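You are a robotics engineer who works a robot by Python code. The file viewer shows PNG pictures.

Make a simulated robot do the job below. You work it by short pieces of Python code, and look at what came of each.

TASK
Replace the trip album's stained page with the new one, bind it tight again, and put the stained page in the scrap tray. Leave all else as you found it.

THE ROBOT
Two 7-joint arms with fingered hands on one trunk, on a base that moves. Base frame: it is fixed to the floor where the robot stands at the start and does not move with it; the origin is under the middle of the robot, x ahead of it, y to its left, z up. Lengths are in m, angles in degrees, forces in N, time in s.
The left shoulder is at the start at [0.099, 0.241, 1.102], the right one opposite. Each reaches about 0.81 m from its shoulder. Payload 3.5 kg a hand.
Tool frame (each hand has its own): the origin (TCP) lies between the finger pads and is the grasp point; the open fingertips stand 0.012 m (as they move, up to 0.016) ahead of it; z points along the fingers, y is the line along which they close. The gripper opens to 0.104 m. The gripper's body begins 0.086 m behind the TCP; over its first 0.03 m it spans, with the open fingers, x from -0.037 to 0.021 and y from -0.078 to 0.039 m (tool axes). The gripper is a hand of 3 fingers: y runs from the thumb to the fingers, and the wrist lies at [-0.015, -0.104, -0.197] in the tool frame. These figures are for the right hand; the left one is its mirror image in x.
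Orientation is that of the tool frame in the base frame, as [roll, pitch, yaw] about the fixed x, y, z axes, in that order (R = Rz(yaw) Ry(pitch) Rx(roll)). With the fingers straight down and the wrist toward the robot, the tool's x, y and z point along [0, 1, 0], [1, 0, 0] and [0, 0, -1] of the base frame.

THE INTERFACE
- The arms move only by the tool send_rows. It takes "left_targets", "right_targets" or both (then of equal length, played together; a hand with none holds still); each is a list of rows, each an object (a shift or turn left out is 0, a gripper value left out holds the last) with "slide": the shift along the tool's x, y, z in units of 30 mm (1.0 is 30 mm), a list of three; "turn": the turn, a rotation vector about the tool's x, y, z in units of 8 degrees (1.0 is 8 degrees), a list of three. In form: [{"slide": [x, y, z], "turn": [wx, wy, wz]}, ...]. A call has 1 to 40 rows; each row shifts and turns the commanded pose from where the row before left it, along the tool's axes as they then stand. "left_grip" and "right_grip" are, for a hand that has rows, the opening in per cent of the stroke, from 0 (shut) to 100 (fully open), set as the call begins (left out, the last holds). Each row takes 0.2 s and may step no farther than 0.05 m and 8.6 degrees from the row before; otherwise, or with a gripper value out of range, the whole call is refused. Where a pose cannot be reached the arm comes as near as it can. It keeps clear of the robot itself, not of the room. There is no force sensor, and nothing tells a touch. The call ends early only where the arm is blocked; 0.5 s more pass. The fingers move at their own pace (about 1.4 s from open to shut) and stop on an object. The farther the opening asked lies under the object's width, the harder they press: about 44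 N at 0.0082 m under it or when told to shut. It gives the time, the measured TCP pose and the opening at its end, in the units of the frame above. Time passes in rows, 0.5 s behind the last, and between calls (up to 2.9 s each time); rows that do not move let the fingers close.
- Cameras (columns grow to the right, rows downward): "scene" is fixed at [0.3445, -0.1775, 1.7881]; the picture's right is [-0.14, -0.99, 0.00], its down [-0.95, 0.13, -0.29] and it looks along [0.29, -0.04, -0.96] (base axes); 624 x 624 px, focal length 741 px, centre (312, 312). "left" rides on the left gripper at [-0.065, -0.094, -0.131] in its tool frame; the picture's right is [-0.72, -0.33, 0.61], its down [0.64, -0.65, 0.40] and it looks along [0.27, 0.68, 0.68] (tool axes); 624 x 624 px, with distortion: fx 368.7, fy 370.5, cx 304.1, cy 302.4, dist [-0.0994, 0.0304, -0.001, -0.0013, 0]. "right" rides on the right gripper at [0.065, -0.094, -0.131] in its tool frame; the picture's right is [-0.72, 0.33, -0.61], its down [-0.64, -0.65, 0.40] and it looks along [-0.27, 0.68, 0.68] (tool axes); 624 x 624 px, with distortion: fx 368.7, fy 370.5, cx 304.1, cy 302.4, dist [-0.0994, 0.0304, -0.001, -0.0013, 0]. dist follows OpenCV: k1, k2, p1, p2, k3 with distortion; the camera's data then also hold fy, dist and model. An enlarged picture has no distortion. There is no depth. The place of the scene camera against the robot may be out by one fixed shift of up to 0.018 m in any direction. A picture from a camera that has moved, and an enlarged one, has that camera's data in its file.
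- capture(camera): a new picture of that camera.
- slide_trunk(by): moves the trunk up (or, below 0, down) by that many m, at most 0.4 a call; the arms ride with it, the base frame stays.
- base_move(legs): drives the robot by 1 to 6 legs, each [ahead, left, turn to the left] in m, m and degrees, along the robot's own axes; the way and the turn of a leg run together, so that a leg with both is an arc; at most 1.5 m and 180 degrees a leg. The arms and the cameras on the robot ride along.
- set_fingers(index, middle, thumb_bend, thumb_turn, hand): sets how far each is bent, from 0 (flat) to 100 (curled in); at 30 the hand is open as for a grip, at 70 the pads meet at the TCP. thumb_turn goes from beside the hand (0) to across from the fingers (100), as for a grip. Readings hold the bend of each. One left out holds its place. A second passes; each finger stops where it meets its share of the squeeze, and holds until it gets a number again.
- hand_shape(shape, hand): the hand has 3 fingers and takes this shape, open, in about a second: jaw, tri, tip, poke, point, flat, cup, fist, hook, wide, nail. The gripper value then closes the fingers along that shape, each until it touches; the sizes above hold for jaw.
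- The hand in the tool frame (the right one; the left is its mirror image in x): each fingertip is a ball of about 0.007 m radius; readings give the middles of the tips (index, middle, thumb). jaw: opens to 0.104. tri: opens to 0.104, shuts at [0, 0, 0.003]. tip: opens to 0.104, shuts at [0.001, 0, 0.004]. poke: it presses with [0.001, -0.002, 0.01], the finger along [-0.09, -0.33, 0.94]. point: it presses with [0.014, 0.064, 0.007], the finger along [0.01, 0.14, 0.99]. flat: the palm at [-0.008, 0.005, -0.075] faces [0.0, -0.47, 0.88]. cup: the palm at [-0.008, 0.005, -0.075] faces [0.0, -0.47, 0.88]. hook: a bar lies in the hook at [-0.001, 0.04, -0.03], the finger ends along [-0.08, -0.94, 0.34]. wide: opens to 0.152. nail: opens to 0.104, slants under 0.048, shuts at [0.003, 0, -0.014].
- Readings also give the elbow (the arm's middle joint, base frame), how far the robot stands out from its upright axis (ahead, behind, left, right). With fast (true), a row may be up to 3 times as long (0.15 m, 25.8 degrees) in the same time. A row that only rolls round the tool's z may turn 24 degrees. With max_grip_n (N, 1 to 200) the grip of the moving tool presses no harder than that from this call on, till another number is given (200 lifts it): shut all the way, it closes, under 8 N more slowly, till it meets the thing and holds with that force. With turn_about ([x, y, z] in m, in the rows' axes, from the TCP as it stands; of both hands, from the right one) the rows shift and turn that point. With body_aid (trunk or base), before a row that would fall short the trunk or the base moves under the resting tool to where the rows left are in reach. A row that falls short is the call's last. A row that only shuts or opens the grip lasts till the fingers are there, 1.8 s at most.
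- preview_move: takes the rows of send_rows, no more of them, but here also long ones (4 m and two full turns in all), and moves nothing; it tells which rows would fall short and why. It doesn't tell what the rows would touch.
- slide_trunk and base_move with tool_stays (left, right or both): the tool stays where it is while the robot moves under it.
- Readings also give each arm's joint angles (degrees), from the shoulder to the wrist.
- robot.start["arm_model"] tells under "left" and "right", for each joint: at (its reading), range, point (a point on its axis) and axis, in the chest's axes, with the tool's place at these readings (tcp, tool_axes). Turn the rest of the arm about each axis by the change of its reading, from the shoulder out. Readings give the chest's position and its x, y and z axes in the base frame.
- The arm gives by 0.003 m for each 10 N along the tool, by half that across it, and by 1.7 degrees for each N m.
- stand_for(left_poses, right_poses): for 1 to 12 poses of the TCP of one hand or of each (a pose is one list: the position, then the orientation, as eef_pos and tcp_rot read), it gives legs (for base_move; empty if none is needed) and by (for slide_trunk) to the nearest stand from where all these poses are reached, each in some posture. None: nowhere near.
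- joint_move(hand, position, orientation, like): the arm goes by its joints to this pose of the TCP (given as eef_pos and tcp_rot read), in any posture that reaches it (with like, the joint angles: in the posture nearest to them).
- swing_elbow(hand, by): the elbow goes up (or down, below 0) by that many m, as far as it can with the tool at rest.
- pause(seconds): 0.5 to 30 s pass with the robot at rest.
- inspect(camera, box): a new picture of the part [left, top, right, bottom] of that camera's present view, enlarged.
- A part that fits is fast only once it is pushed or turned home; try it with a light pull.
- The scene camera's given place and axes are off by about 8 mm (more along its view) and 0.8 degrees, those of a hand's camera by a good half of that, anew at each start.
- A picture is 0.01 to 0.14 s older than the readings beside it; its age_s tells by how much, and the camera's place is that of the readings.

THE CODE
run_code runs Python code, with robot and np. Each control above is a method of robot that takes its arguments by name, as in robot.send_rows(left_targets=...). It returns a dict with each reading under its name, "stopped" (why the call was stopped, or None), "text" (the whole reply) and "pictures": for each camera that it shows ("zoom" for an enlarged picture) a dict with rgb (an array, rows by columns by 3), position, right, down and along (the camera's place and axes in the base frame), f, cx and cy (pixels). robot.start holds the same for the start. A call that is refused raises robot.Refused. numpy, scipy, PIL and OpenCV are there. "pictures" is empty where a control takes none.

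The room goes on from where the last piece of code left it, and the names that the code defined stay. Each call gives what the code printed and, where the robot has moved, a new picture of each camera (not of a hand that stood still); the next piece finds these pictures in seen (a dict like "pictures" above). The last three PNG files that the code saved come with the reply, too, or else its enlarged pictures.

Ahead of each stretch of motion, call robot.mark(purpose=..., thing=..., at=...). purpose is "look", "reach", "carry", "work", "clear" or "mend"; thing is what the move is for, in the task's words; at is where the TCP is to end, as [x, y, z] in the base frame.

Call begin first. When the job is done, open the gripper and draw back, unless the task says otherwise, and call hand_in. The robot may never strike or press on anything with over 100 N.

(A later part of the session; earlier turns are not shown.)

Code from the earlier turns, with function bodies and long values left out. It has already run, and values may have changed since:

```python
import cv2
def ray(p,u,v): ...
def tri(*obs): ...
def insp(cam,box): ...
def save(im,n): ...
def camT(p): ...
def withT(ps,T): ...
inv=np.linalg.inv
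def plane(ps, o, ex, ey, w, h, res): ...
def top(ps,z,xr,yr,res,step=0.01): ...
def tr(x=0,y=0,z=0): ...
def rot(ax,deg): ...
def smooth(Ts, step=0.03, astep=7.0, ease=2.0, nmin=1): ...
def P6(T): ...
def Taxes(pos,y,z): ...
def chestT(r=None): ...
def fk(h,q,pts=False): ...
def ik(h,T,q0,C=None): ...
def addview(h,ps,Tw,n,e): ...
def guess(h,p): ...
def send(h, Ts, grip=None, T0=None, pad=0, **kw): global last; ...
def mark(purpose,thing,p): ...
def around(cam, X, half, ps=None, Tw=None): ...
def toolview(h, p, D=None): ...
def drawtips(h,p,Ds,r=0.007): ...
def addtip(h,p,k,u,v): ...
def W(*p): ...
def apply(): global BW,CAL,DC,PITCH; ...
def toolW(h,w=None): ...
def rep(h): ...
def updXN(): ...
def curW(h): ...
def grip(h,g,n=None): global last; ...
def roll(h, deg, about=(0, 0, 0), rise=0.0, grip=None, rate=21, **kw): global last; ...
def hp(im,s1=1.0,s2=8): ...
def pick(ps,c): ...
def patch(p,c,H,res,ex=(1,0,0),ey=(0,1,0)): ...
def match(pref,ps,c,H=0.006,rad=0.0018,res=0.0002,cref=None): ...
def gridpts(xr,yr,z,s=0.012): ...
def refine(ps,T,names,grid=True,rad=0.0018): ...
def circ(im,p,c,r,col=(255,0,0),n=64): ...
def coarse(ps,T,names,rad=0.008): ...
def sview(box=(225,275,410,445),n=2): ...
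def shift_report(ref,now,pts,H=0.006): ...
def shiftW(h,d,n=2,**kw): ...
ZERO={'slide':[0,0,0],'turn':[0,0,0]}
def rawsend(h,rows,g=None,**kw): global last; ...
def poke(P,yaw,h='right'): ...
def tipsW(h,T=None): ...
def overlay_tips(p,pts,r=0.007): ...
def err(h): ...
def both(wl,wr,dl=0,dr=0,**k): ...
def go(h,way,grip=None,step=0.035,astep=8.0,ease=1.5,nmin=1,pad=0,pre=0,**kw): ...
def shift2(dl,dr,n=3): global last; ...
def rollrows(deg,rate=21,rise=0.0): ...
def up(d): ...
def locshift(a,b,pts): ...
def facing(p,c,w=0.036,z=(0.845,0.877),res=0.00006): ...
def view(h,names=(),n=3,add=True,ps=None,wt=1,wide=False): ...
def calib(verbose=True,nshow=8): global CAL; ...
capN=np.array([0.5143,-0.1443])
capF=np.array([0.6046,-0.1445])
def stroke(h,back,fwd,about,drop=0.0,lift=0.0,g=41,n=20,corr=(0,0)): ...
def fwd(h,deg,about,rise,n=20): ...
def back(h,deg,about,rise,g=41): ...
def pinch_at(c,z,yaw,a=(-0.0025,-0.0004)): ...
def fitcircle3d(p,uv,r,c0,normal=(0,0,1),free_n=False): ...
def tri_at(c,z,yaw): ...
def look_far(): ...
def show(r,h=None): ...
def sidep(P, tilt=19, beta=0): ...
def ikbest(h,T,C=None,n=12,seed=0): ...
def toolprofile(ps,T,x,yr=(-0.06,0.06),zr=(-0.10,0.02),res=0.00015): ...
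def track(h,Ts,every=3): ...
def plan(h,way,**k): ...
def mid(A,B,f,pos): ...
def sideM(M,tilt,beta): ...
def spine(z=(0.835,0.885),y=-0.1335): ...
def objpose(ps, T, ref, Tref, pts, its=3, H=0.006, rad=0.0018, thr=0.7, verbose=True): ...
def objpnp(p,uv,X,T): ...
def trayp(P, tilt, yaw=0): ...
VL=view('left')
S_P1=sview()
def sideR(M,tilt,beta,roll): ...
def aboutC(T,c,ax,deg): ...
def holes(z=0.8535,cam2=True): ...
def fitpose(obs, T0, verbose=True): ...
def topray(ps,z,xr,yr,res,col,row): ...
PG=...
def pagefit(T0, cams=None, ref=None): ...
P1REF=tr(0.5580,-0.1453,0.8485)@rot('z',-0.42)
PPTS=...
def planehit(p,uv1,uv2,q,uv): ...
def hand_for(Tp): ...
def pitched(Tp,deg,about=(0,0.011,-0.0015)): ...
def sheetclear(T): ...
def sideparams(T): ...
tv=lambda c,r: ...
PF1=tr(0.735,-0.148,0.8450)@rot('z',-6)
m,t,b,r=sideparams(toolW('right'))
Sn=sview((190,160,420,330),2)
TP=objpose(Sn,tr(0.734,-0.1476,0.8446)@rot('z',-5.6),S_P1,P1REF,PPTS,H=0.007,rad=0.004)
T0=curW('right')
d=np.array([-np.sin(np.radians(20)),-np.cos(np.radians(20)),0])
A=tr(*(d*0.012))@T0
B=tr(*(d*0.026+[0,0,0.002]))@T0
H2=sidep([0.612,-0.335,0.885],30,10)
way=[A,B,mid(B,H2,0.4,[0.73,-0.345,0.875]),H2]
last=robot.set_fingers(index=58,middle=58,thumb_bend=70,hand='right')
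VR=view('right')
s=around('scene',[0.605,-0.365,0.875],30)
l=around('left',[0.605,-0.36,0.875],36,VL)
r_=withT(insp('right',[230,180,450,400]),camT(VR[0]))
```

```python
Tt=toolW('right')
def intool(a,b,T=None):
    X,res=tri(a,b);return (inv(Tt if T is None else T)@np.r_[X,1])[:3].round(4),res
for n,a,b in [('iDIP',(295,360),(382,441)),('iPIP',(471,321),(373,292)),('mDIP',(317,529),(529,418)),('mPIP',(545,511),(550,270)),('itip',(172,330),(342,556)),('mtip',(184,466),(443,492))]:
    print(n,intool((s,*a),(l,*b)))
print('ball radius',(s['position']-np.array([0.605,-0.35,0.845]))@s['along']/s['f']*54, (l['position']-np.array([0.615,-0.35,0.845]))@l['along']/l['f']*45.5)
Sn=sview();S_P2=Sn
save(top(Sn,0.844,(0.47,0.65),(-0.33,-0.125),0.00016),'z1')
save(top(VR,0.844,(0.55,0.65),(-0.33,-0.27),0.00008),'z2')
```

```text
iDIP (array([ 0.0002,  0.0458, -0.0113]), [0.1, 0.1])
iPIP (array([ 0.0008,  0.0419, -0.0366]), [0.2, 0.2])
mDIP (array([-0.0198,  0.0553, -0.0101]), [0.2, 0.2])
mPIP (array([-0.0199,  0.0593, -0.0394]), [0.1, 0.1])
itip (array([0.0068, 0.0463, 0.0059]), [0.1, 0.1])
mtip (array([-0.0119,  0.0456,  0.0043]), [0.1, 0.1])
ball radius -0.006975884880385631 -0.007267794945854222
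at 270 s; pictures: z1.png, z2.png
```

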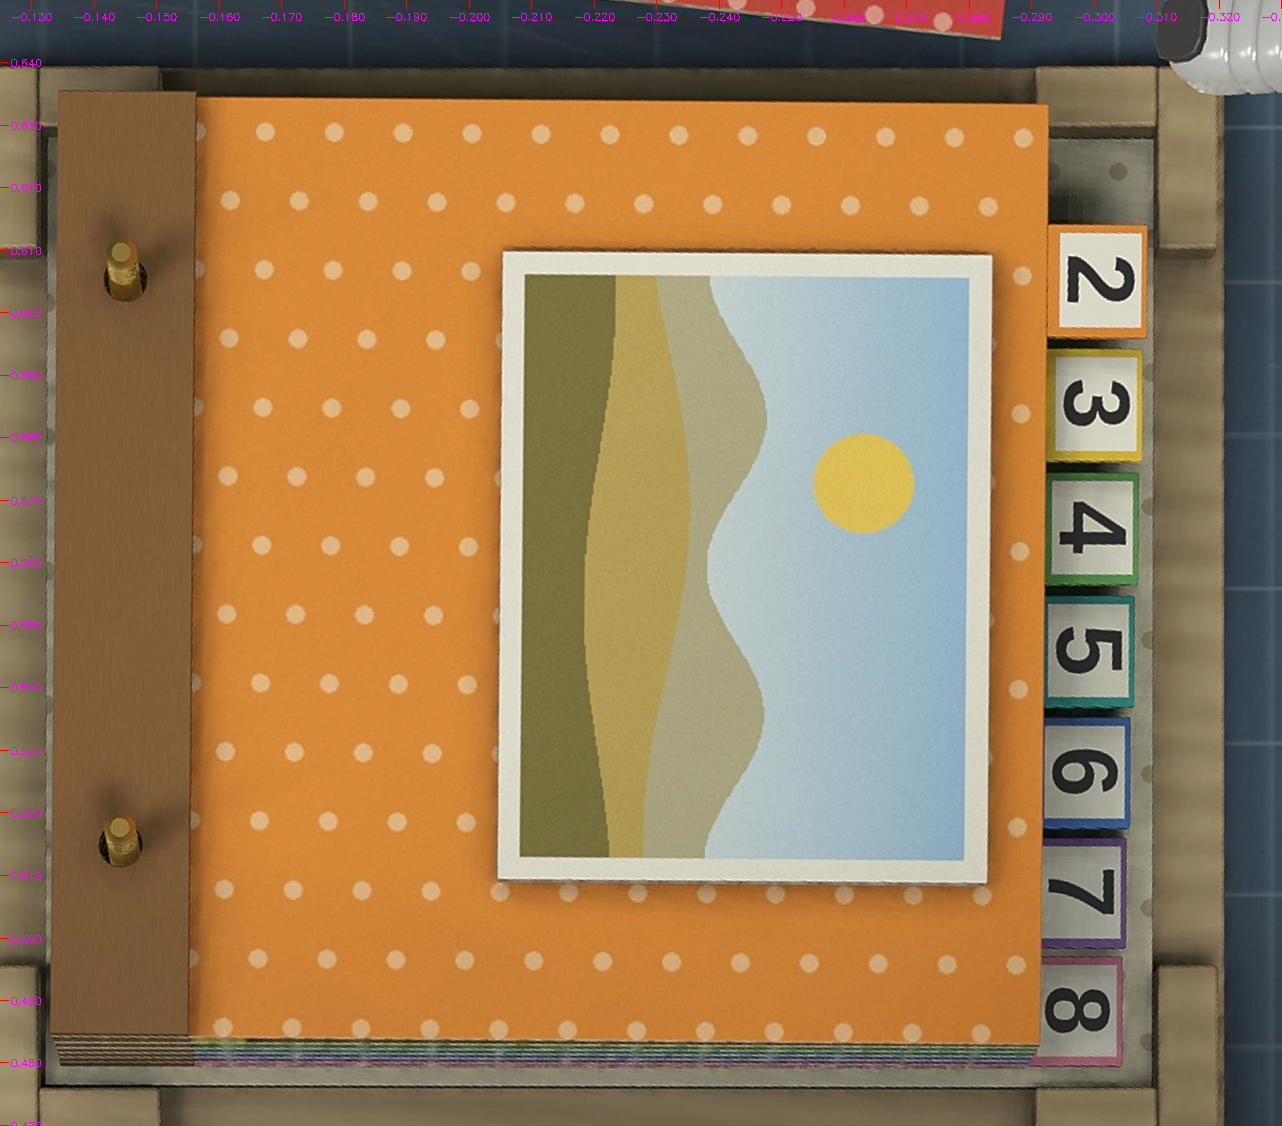

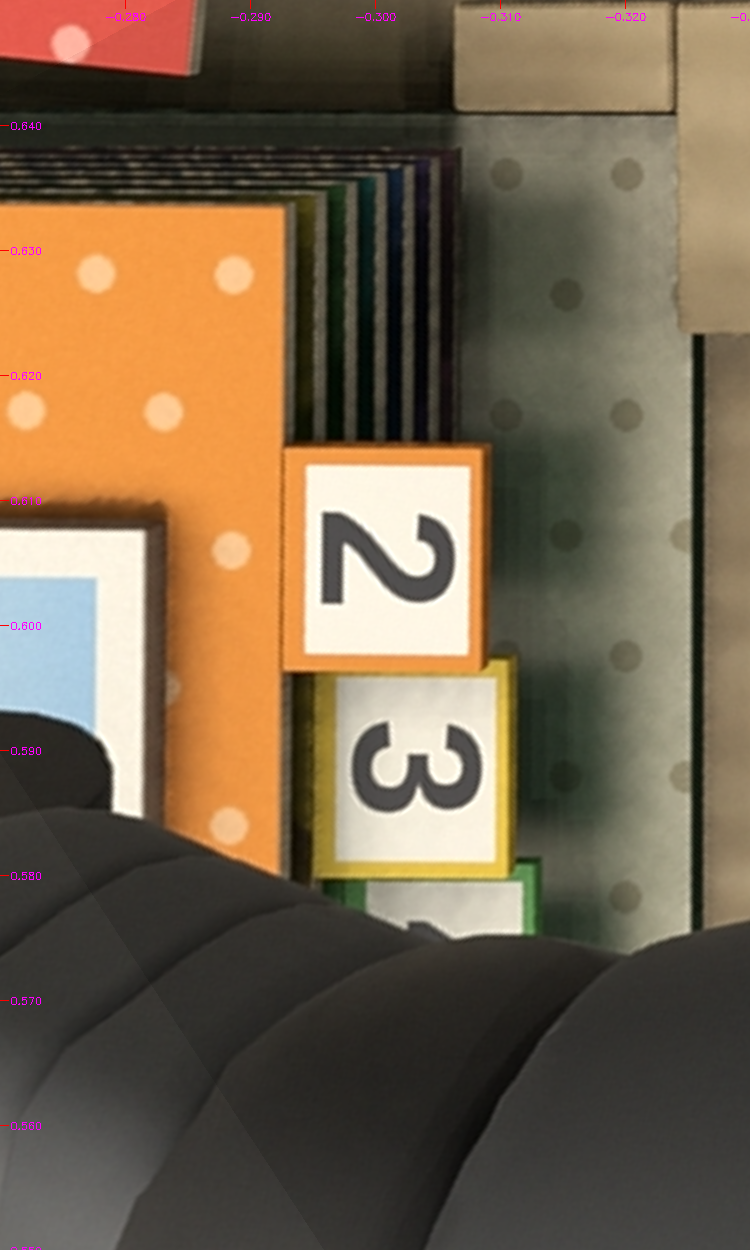

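```python
rawsend('right',[ZERO],max_grip_n=30)
print(last['right_bend'],last['right_fingertips'])
if abs(last['right_bend'][0]-58)>2:
    last=robot.set_fingers(index=58,middle=58,thumb_bend=70,hand='right');show(last,'right')
VR=view('right')
s=around('scene',[0.605,-0.355,0.875],30);save(s['rgb'],'z1')
l=around('left',[0.605,-0.35,0.885],36,VL);save(l['rgb'],'z2')
r_=withT(insp('right',[230,220,450,440]),camT(VR[0]));save(r_['rgb'],'z3')
```

```text
right W [ 0.6121 -0.3339  0.8853] [-119.6   -0.3  -10.2] w 0.0224 fingers [53.0, 56.0, 69.0, 98.0] q [106.1, 76.1, -101.1, 107.2, 107.3, -67.5, 125.4] 
   tips [[0.0054, 0.0283, 0.0069], [-0.0108, 0.0253, 0.0037], [0.0059, -0.0096, 0.0034]]
t 270.6 stopped None chest [0.2152, -0.0397, 1.1069]
[53.0, 56.0, 69.0, 98.0] [[0.0054, 0.0283, 0.0069], [-0.0108, 0.0253, 0.0037], [0.0059, -0.0096, 0.0034]]
right W [ 0.6121 -0.3339  0.8853] [-119.6   -0.3  -10.2] w 0.0177 fingers [57.0, 57.0, 69.0, 98.0] q [106.1, 76.1, -101.1, 107.2, 107.3, -67.5, 125.4] 
   tips [[0.0062, 0.0241, 0.0038], [-0.0115, 0.0238, 0.0038], [0.0059, -0.0096, 0.0034]]
t 271.6 stopped None chest [0.2152, -0.0397, 1.1069]
right pts 0 31 med 0.45 max 1.24 mrad vs guess: deg [-0.    0.12 -0.08] mm [ 0.6 -0.1  0.6]
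tool by camera [ 0.6124 -0.3343  0.8859] [-119.65   -0.23  -10.07]
at 272 s; pictures: scene, right, z1.png, z2.png, z3.png
```

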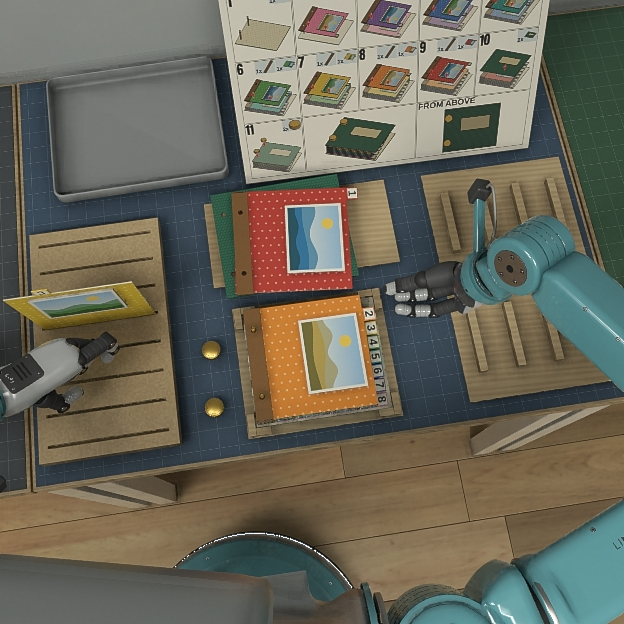

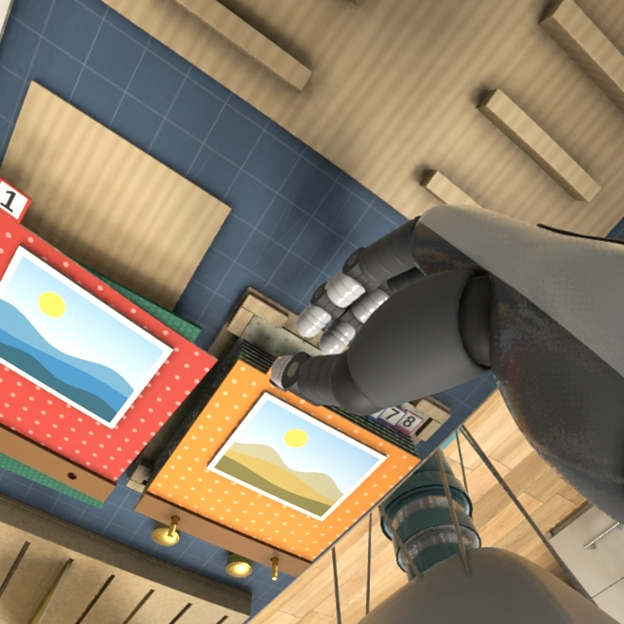

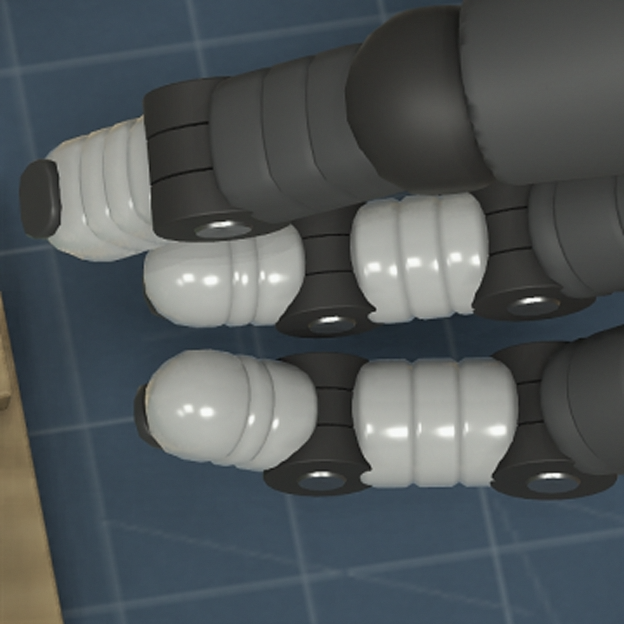

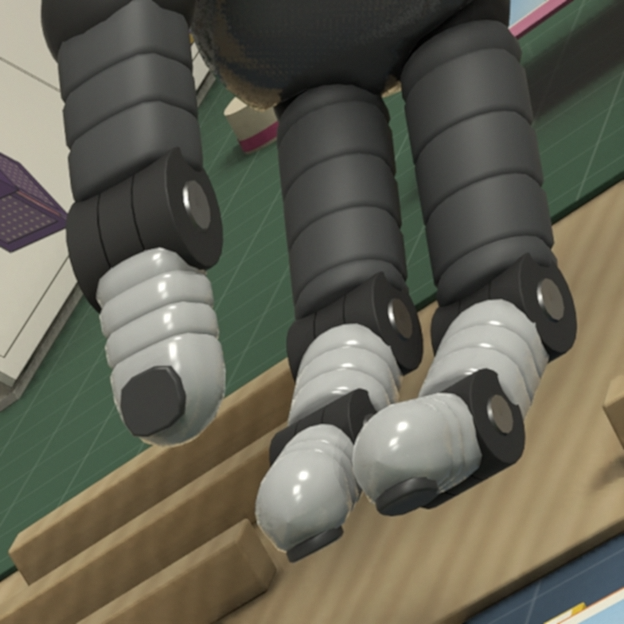

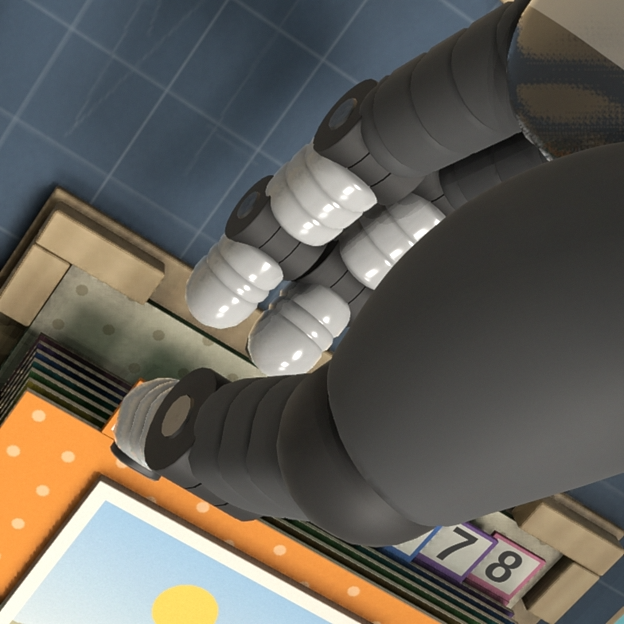

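```python
Tt=toolW('right')
for n,a,b in [('iPIP',(533,302),(399,317)),('mDIP',(322,481),(500,412)),('mPIP',(552,482),(550,298)),('tIP',(222,228),(196,207)),('itip',(198,274),(305,497)),('mtip',(202,405),(405,450)),('ttip',(100,200),(168,388))]:
    print(n,intool((s,*a),(l,*b)))
def onx(p,uv,x):
    o,d=ray(p,*uv);Ti=inv(Tt);o=(Ti@np.r_[o,1])[:3];d=Ti[:3,:3]@d;return (o+d*(x-o[0])/d[0]).round(4)
print('iDIP',onx(s,(331,321),-0.0008),onx(r_,(248,204),0.0135),'iPIP',onx(r_,(345,110),0.015),'tIP',onx(r_,(176,416),0.014))
```

```text
iPIP (array([ 0.0007,  0.0379, -0.0354]), [0.3, 0.3])
mDIP (array([-0.0192,  0.0374, -0.0066]), [0.1, 0.1])
mPIP (array([-0.0198,  0.0484, -0.0333]), [0.2, 0.2])
tIP (array([-0.0035, -0.018 , -0.0166]), [0.1, 0.1])
itip (array([0.0054, 0.0227, 0.0037]), [0.4, 0.4])
mtip (array([-0.0117,  0.024 ,  0.0039]), [0.4, 0.4])
ttip (array([ 0.0059, -0.0097,  0.0033]), [0.3, 0.3])
iDIP [-0.0008  0.0291 -0.0115] [ 0.0135  0.035  -0.0065] iPIP [ 0.015   0.0437 -0.031 ] tIP [ 0.014  -0.0202 -0.0162]
at 272 s; pictures: none, as the robot has not moved
```

```python
last=robot.set_fingers(thumb_bend=74,thumb_turn=100,hand='right');show(last,'right')
MB=np.array([-0.0115,0.0238,0.0038])
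def ballpose(P,t,b=0): return sidep(P,t,b)@tr(*(-MB))
P2REF=tr(0.5594,-0.1448,0.844)@rot('z',-0.47)
A0=ballpose([0.605,-0.3215,0.8345],30,0);A1=ballpose([0.605,-0.3025,0.8335],30,0)
T0=toolW('right')
way=[ballpose([0.604,-0.331,0.846],30,3),A0]
mark('reach','orange page',A1)
Ts=plan('right',way,step=0.012,astep=4)
send('right',smooth([T0]+way,0.012,4,1.5),T0=T0)
VR=view('right')
print(tipsW('right').round(4))
s=around('scene',[0.605,-0.315,0.84],24);save(top([s],0.8335,(0.575,0.635),(-0.345,-0.285),0.00008),'z1')
r_=withT(insp('right',[250,260,400,410]),camT(VR[0]));save(r_['rgb'],'z2')
```

```text
right W [ 0.6122 -0.3339  0.8853] [-119.6   -0.3  -10.2] w 0.0096 fingers [57.0, 57.0, 75.0, 100.0] q [106.1, 76.1, -101.1, 107.2, 107.3, -67.5, 125.4] 
   tips [[0.0062, 0.0241, 0.0038], [-0.0115, 0.0238, 0.0038], [0.0011, -0.0004, 0.0001]]
t 272.5 stopped None chest [0.2152, -0.0397, 1.1069]
5 every row is in reach
right W [ 0.6145 -0.3115  0.8568] [-119.94    0.3     0.11] w 0.0096 fingers [57.0, 57.0, 75.0, 100.0] q [102.0, 69.5, -101.6, 101.8, 108.5, -67.1, 115.3] 
   tips [[0.0062, 0.0241, 0.0038], [-0.0115, 0.0238, 0.0038], [0.0011, -0.0004, 0.0001]]
t 273.8 stopped None chest [0.2153, -0.0397, 1.1069]
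right pts 0 22 med 0.54 max 1.45 mrad vs guess: deg [-0.    0.03  0.19] mm [ 0.6 -2.4 -0.2]
tool by camera [ 0.6151 -0.3139  0.8566] [-120.      0.36   -0.05]
[[ 0.6211 -0.3226  0.8338]
 [ 0.6034 -0.3225  0.8342]
 [ 0.6162 -0.3136  0.8569]]
at 274 s; pictures: scene, right, z1.png, z2.png
```

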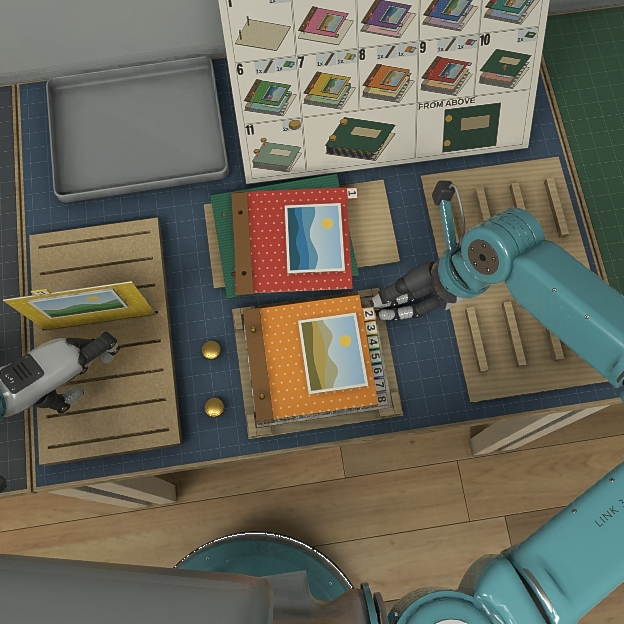

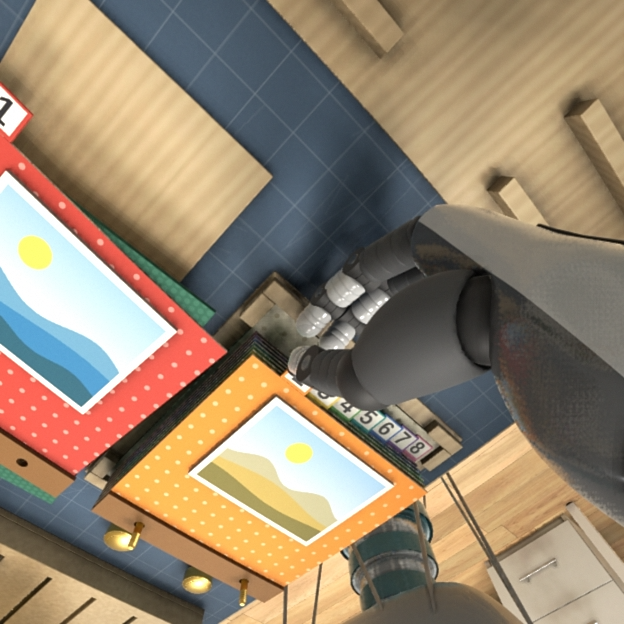

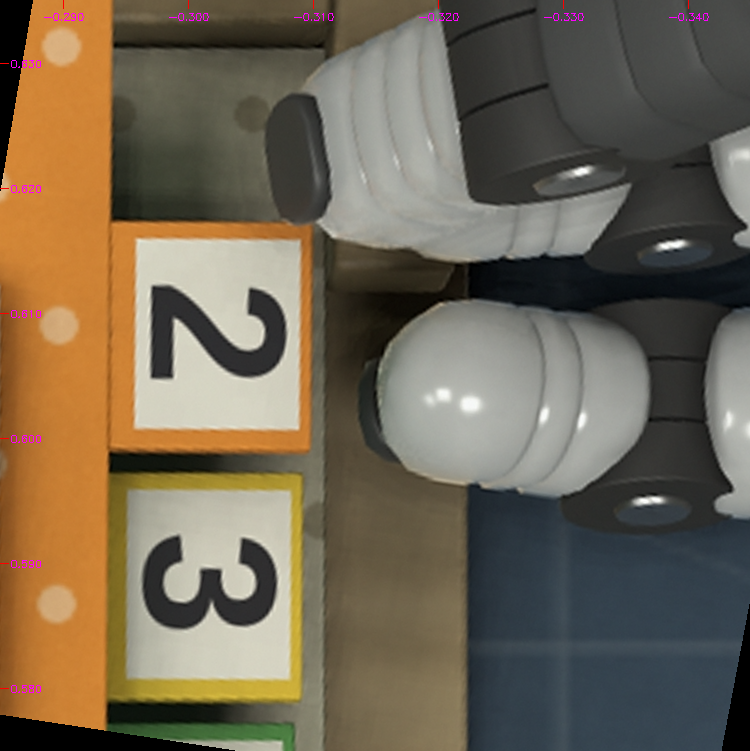

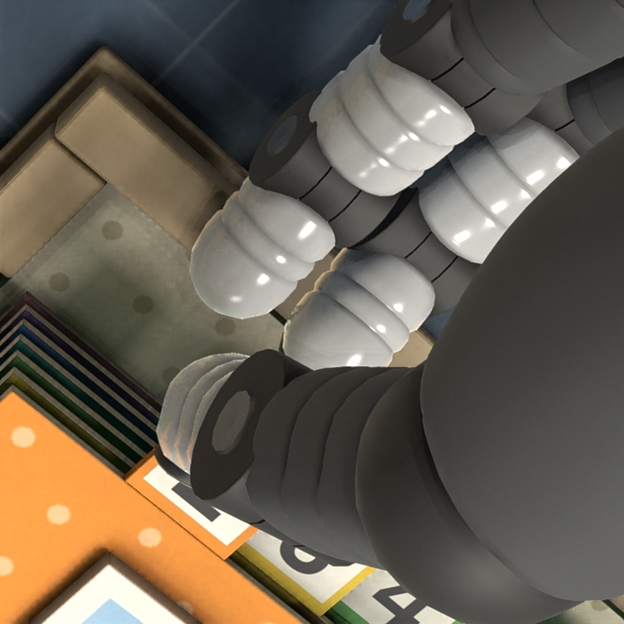

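```python
HP=ballpose([-0.0125,-0.128,-0.0085],21.5,0)   # hand in the page's frame
def pitchpage(Tp,deg): return pitched(Tp,deg,(0,0.011,-0.0015))
F=pitchpage(P2REF,-9.5)@HP;fb=(F@np.r_[MB,1])[:3];print(fb,sideparams(F))
T0=toolW('right')
A1=ballpose([0.605,-0.3038,0.8335],30,0)
seg1=smooth([T0,A1],0.008,4,1)
seg2=smooth([A1,ballpose([0.605,-0.3032,0.841],30,0),ballpose([0.605,-0.302,0.849],30,0),ballpose([0.604,-0.293,0.857],30,0),ballpose([0.596,-0.281,0.859],30.5,0),ballpose([0.574,-0.2735,fb[2]+0.0003],31,0.3),F],0.008,4,1.5)
print(len(seg1),len(seg2))
mark('reach','orange page',F)
send('right',seg1+[A1]+seg2,T0=T0)
VR=view('right')
Sn=sview()
TP=objpose(Sn,pitchpage(P2REF,-9.5),S_P2,P2REF,PPTS,H=0.007,rad=0.003)
print('tips in page frame',[(inv(TP)@np.r_[t,1])[:3].round(4) for t in tipsW('right')])
save(holes(0.849),'z1')
r_=withT(insp('right',[230,260,400,430]),camT(VR[0]));save(r_['rgb'],'z2')
```

```text
[ 0.5459 -0.2719  0.8585] (array([ 0.5575, -0.26  ,  0.8791]), np.float64(31.0), np.float64(0.5), np.float64(-0.0))
4 14
right W [ 0.5584 -0.2604  0.8805] [-121.13   -0.25   -0.62] w 0.0099 fingers [57.0, 56.0, 75.0, 100.0] q [107.3, 74.0, -103.0, 122.2, 102.0, -65.9, 133.6] 
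   tips [[0.0062, 0.0241, 0.0038], [-0.0115, 0.0238, 0.0038], [0.0011, -0.0004, 0.0001]]
t 277.9 stopped None chest [0.2154, -0.0398, 1.1058]
right pts 0 34 med 0.75 max 1.41 mrad vs guess: deg [-0.08  0.07 -0.12] mm [ 0.5 -1.8 -0.7]
tool by camera [ 0.5586 -0.2623  0.88  ] [-121.08   -0.18   -0.49]
obj pts 22 med 0.02 [ 0.5579 -0.1445  0.8451] [-9.16 -0.14 -1.16]
tips in page frame [array([ 0.0095, -0.1271, -0.0081]), array([-0.0082, -0.1272, -0.0078]), array([ 0.0043, -0.1215,  0.016 ])]
at 278 s; pictures: scene, right, z1.png, z2.png
```

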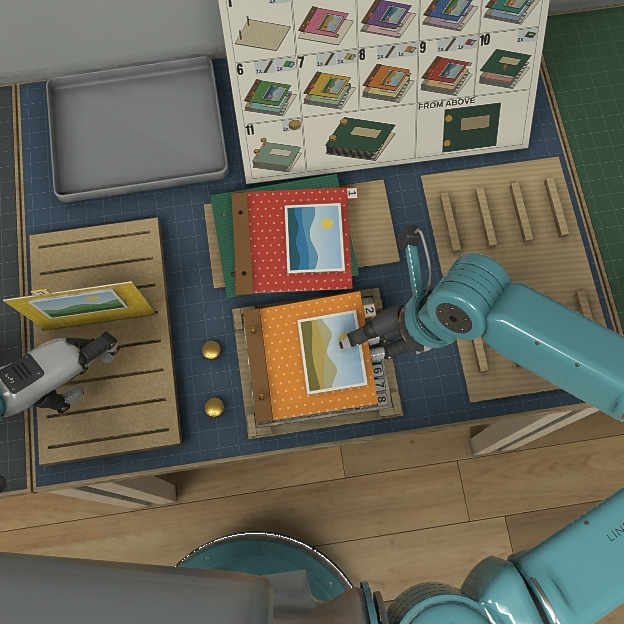

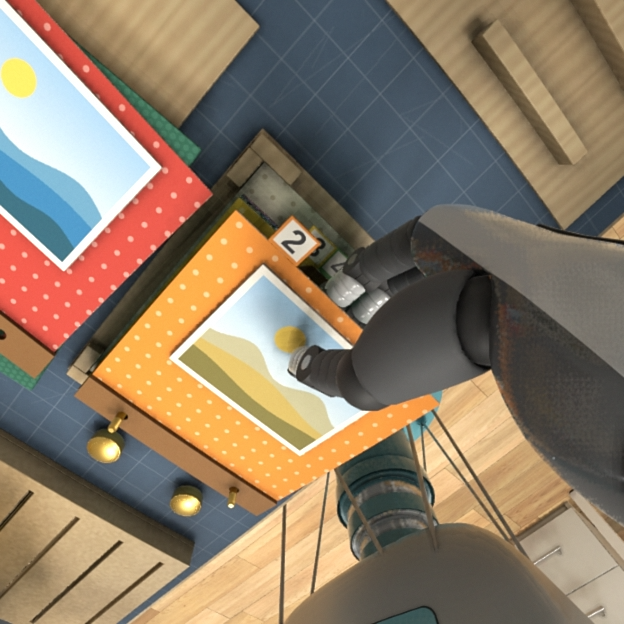

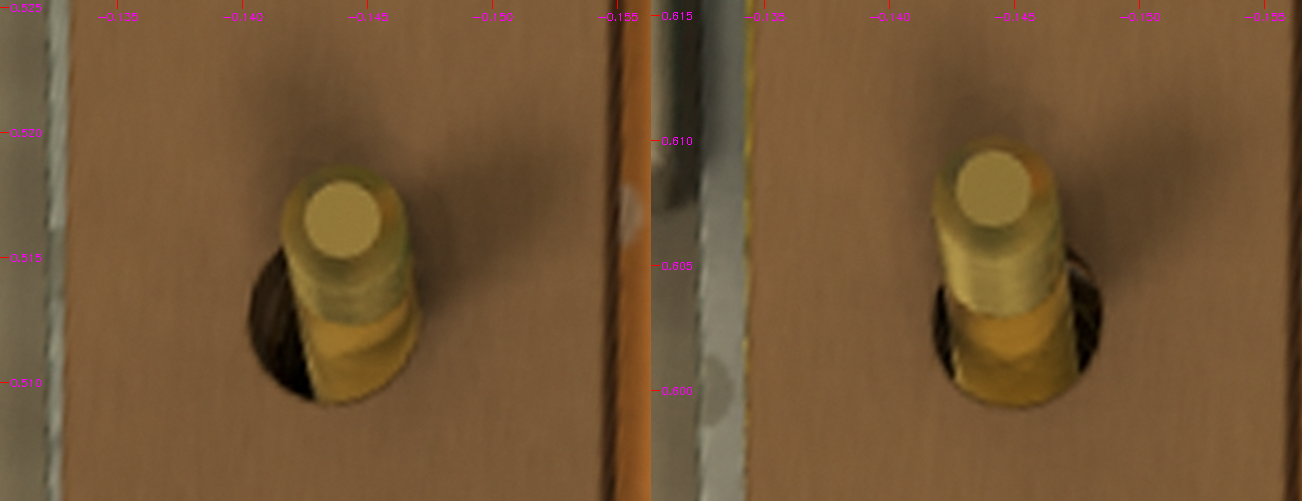

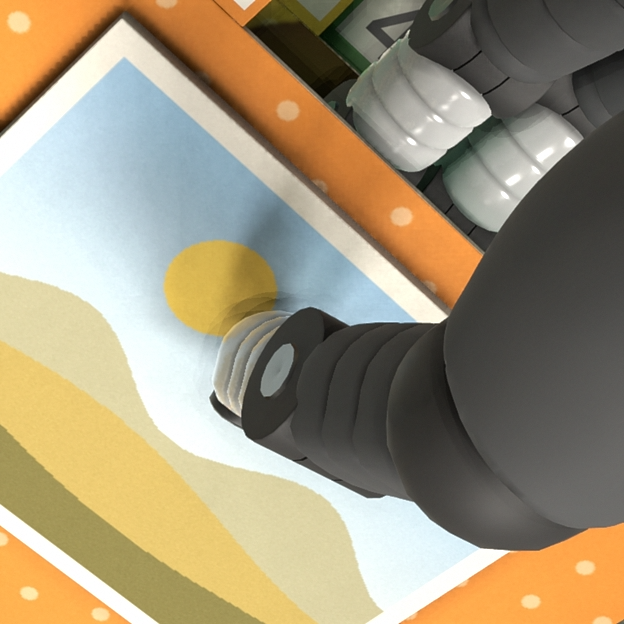

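```python
def posts(ps=None,z=0.8628):
    out=[]
    for c in (capN,capF):
        p=around('scene',np.r_[c[:2],z],8);res=0.00004;h=0.005
        im=plane([p],[c[0]+h,c[1]+h,z],[0,-1,0],[-1,0,0],2*h,2*h,res).astype(np.float32)
        g=cv2.GaussianBlur(im[...,0]*0.3+im[...,1]*0.7,(0,0),2);n=55;yy,xx=np.mgrid[-n:n+1,-n:n+1];rr=np.hypot(xx,yy)*res
        K=((rr<0.00135)&(rr>0.0008)).astype(np.float32);K/=K.sum();K2=((rr>0.00165)&(rr<0.0021)).astype(np.float32);K2/=K2.sum()
        M=cv2.filter2D(g,-1,K-K2);M[:n]=M[-n:]=-99;M[:,:n]=M[:,-n:]=-99;i,j=np.unravel_index(M.argmax(),M.shape)
        out.append([c[0]+h-i*res,c[1]+h-j*res])
    return np.array(out)
def holeerr(TP,PS,zf=-0.00075):
    H=np.array([(TP@np.r_[x,0,zf,1])[:3] for x in (-0.045,0.045)]);print('holes-posts mm',((H[:,:2]-PS)*1e3).round(2).tolist(),'z',H[:,2].round(4));return H
PS=posts();print(PS);holeerr(TP,PS)
last=robot.set_fingers(thumb_bend=95,hand='right');show(last,'right')
VR=view('right')
Sn=sview()
TP=objpose(Sn,TP,S_P2,P2REF,PPTS,H=0.007,rad=0.003)
TPr=objpose(VR,TP,S_P2,P2REF,PPTS,H=0.007,rad=0.003)
PS=posts();print(PS);holeerr(TP,PS)
print('tips in page frame',[(inv(TP)@np.r_[t,1])[:3].round(4) for t in tipsW('right')])
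save(holes(0.849),'z1');im,ps=spine();save(im,'z2')
```

```text
[[ 0.5138 -0.1445]
 [ 0.604  -0.1447]]
holes-posts mm [[-0.92, 0.8], [-1.16, -0.82]] z [0.8442 0.8445]
right W [ 0.5586 -0.2606  0.8805] [-121.13   -0.24   -0.57] w 0.034 fingers [60.0, 62.0, 100.0, 37.0] q [107.3, 74.0, -103.0, 122.1, 102.0, -66.0, 133.5] 
   tips [[0.0059, 0.0206, 0.0037], [-0.0113, 0.0189, 0.0017], [0.0213, 0.04, -0.0382]]
t 279.2 stopped None chest [0.2155, -0.0398, 1.1058]
right pts 0 34 med 0.73 max 1.51 mrad vs guess: deg [-0.06  0.07 -0.13] mm [-0.1 -1.5 -0.4]
tool by camera [ 0.5582 -0.2622  0.8803] [-121.09   -0.18   -0.42]
obj pts 22 med 0.02 [ 0.5579 -0.1448  0.845 ] [-11.65  -0.02  -0.4 ]
obj pts 20 med 0.10 [ 0.5579 -0.145   0.8455] [-11.72   0.07  -0.43]
[[ 0.5137 -0.1446]
 [ 0.604  -0.1449]]
holes-posts mm [[-0.86, -0.09], [-1.08, -0.44]] z [0.8443 0.8443]
tips in page frame [array([ 0.0071, -0.1254, -0.0098]), array([-0.0101, -0.1267, -0.0076]), array([ 0.0225, -0.1714, -0.0141])]
at 279 s; pictures: scene, right, z1.png, z2.png
```

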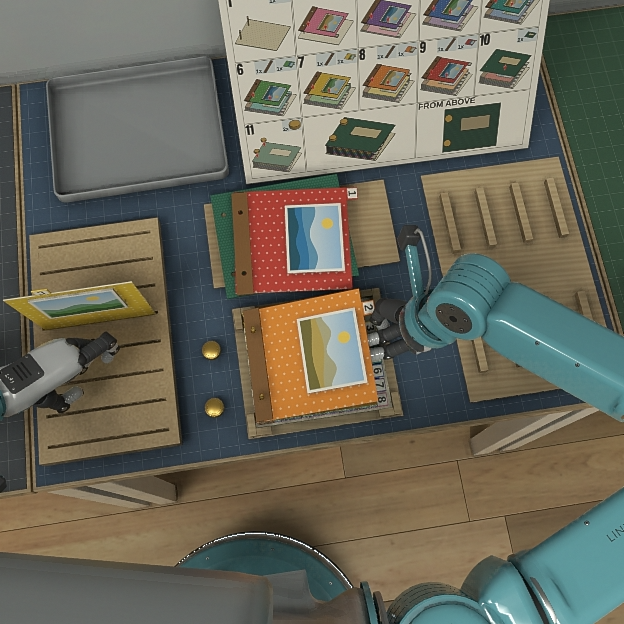

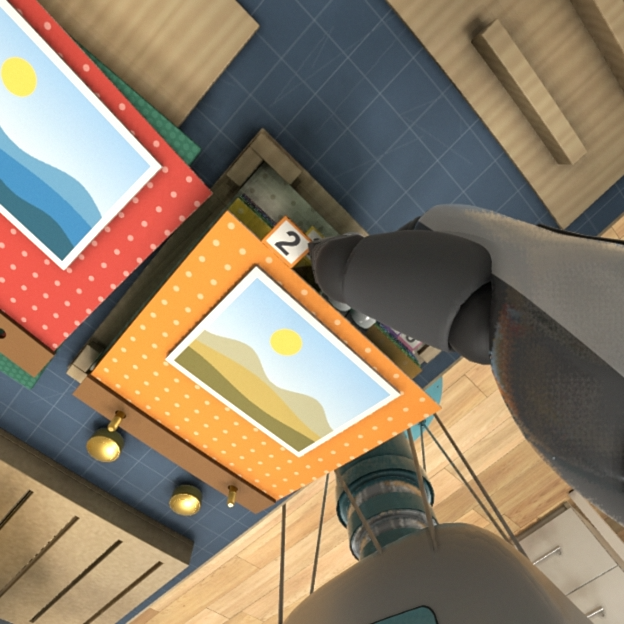

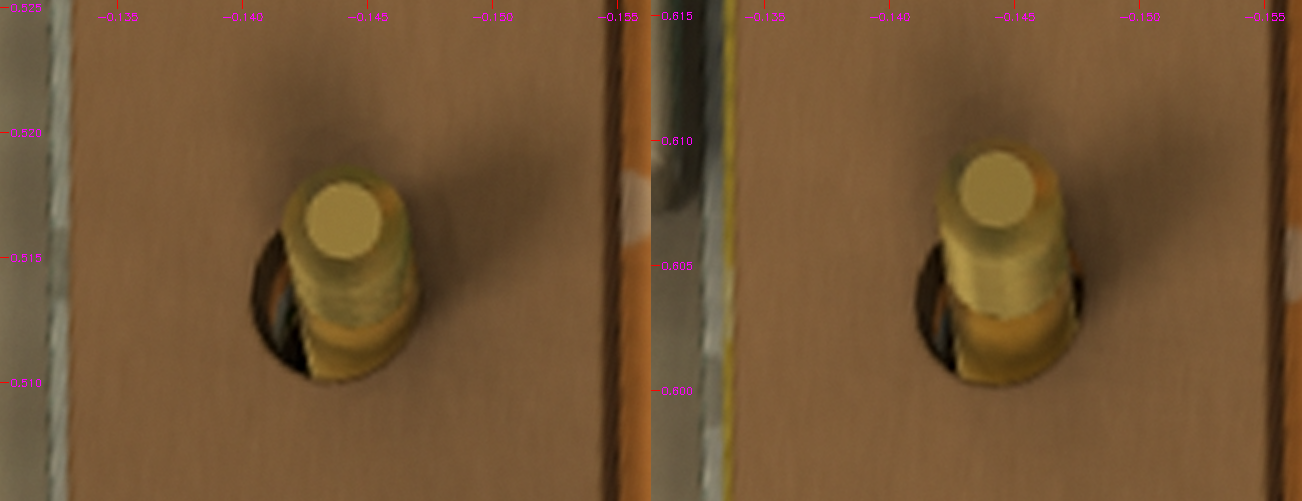

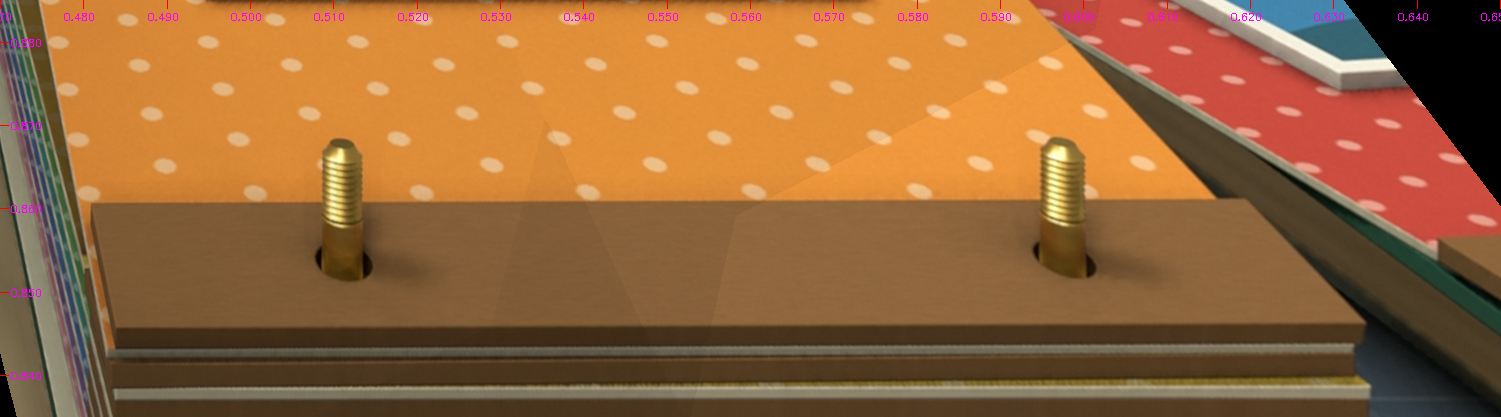

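```python
mark('mend','orange page',tr(0,0,0.007)@toolW('right'))
go('right',[tr(0.001,0,0.007)@toolW('right')],nmin=2)
last=robot.set_fingers(index=44,middle=44,hand='right');show(last,'right')
VR=view('right')
Sn=sview()
TP=objpose(Sn,pitchpage(P2REF,-6.5),S_P2,P2REF,PPTS,H=0.007,rad=0.003)
print('tips in page frame',[(inv(TP)@np.r_[t,1])[:3].round(4) for t in tipsW('right')])
print('edge in tool',(inv(toolW('right'))@TP@np.r_[0.01,-0.147,0,1]).round(4),(inv(toolW('right'))@TP@np.r_[0.01,-0.1383,0.0029,1]).round(4))
l=around('left',[0.565,-0.30,0.885],45,VL);save(l['rgb'],'z2')
```

```text
2 rows
right W [ 0.5583 -0.2613  0.8864] [-121.23   -0.3    -0.55] w 0.0424 fingers [61.0, 62.0, 100.0, 34.0] q [107.9, 74.0, -102.4, 122.1, 102.7, -67.0, 133.6] 
   tips [[0.0051, 0.0208, 0.0034], [-0.0113, 0.0189, 0.0017], [0.0239, 0.0416, -0.0461]]
t 280.2 stopped None chest [0.2155, -0.0398, 1.1058]
right W [ 0.5583 -0.2611  0.8867] [-121.22   -0.31   -0.55] w 0.0382 fingers [44.0, 44.0, 100.0, 34.0] q [107.9, 74.0, -102.3, 122.0, 102.8, -67.0, 133.5] 
   tips [[0.006, 0.041, 0.0036], [-0.0113, 0.0416, 0.0041], [0.0239, 0.0416, -0.0461]]
t 281.5 stopped None chest [0.2154, -0.0398, 1.1058]
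right pts 0 35 med 0.78 max 1.41 mrad vs guess: deg [-0.16  0.07 -0.11] mm [ 1.4 -1.4  0.1]
tool by camera [ 0.5593 -0.2624  0.8871] [-121.12   -0.17   -0.43]
obj pts 22 med 0.02 [ 0.5583 -0.1453  0.8451] [-6.5  -0.08 -0.12]
tips in page frame [array([ 0.0072, -0.1349, -0.0104]), array([-0.0101, -0.1346, -0.0111]), array([ 0.0248, -0.1804,  0.0098])]
edge in tool [ 0.0089  0.0366 -0.0117  1.    ] [ 0.0089  0.0303 -0.005   1.    ]
at 282 s; pictures: scene, right, z2.png
```

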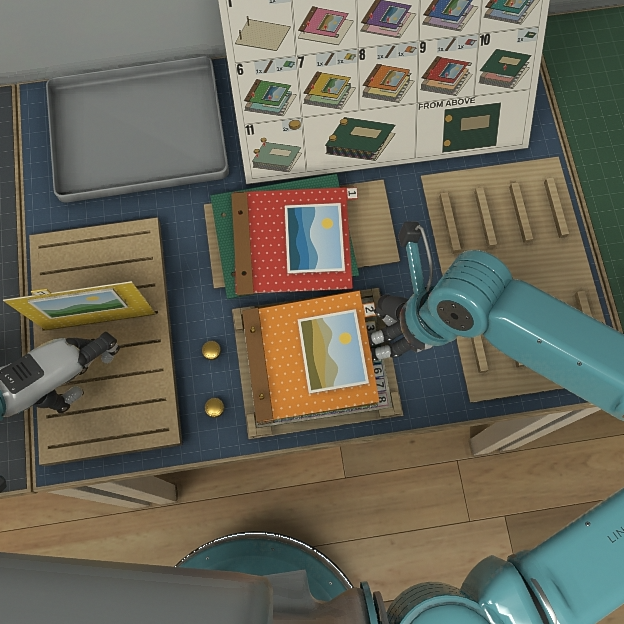

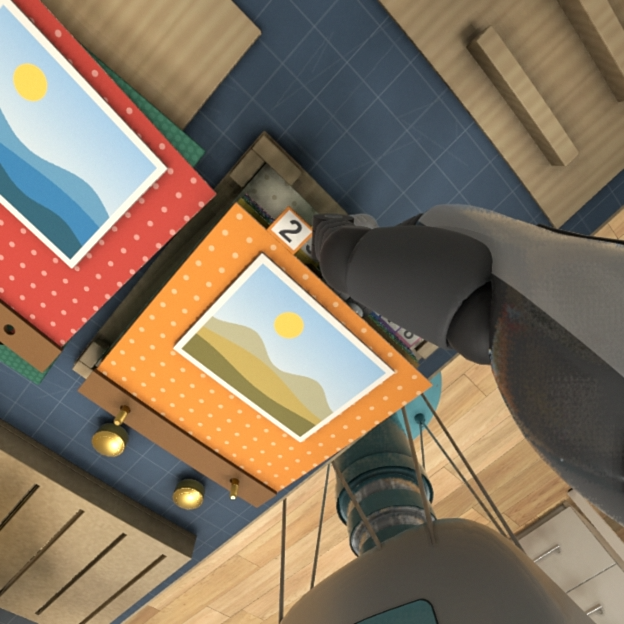

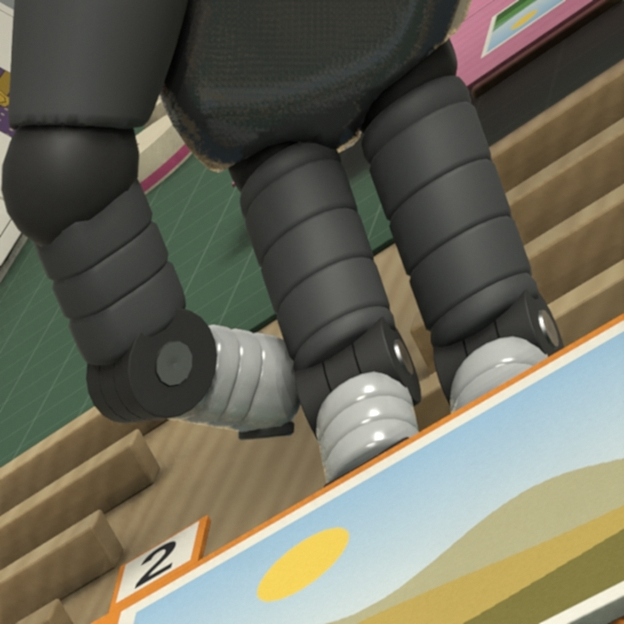

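```python
last=robot.set_fingers(thumb_bend=78,thumb_turn=100,hand='right');show(last,'right')
VR=view('right')
Sn=sview()
TP=objpose(Sn,TP,S_P2,P2REF,PPTS,H=0.007,rad=0.003)
PS=posts();print(PS);holeerr(TP,PS)
print('tips in page frame',[(inv(TP)@np.r_[t,1])[:3].round(4) for t in tipsW('right')])
l=around('left',[0.565,-0.29,0.885],45,VL);save(l['rgb'],'z2')
```

```text
right W [ 0.5583 -0.2613  0.8866] [-121.29   -0.26   -0.55] w 0.0458 fingers [44.0, 44.0, 92.0, 30.0] q [108.0, 74.0, -102.3, 122.0, 102.8, -67.1, 133.6] 
   tips [[0.006, 0.041, 0.0036], [-0.0113, 0.0416, 0.0041], [0.0529, 0.0103, -0.0194]]
t 283.1 stopped None chest [0.2154, -0.0398, 1.1058]
right pts 0 36 med 0.75 max 1.45 mrad vs guess: deg [-0.16  0.07 -0.12] mm [ 1.4 -1.4  0.2]
tool by camera [ 0.5592 -0.2626  0.887 ] [-121.19   -0.13   -0.43]
obj pts 21 med 0.02 [ 0.5583 -0.1451  0.845 ] [-6.28 -0.09 -0.12]
[[ 0.5137 -0.1446]
 [ 0.604  -0.1449]]
holes-posts mm [[-0.41, -0.48], [-0.64, -0.39]] z [0.8442 0.8444]
tips in page frame [array([ 0.0071, -0.1355, -0.0098]), array([-0.0102, -0.1352, -0.0106]), array([ 0.0539, -0.1436,  0.0277])]
at 283 s; pictures: scene, right, z2.png
```

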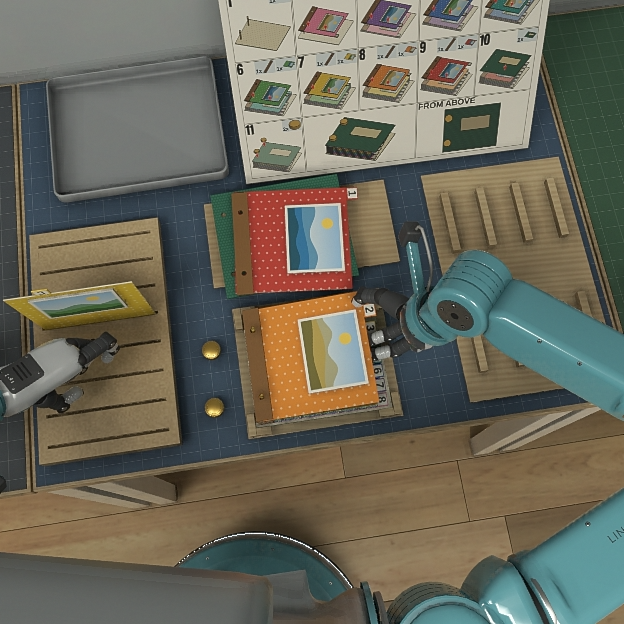

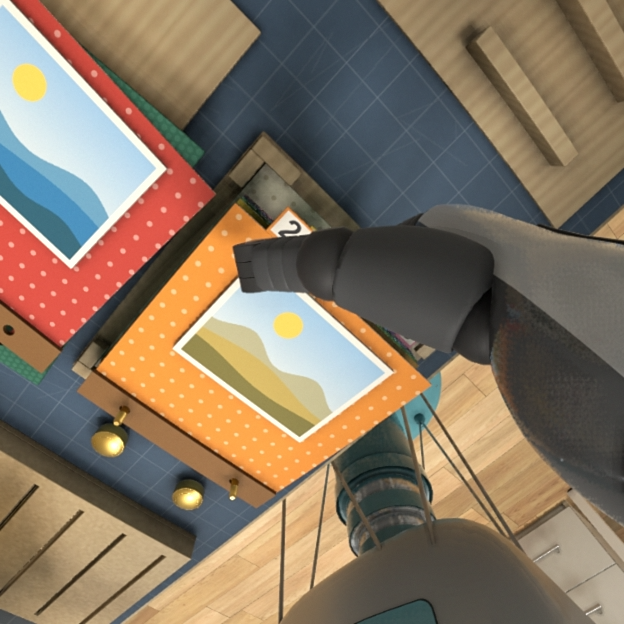

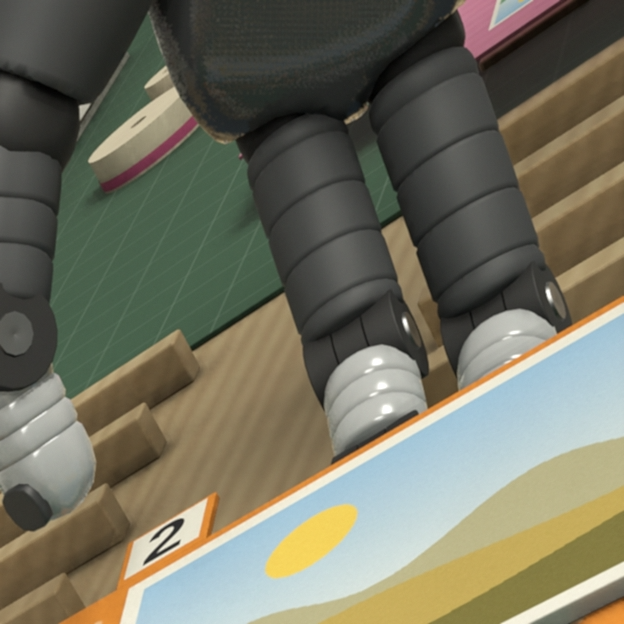

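```python
last=robot.pause(seconds=1.0);show(last,'right');print(last['right_bend'],last['right_fingertips'])
```

```text
right W [ 0.559  -0.263   0.8874] [-121.16   -0.23   -0.47] w 0.0533 fingers [44.0, 44.0, 87.0, 28.0] q [108.0, 74.0, -102.3, 122.0, 102.8, -67.1, 133.6] 
   tips [[0.006, 0.041, 0.0036], [-0.0111, 0.0387, 0.0059], [0.0603, 0.0048, -0.0185]]
t 284.1 stopped None chest [0.2154, -0.0399, 1.1058]
[44.0, 44.0, 87.0, 28.0] [[0.006, 0.041, 0.0036], [-0.0111, 0.0387, 0.0059], [0.0603, 0.0048, -0.0185]]
at 284 s; pictures: scene, right
```

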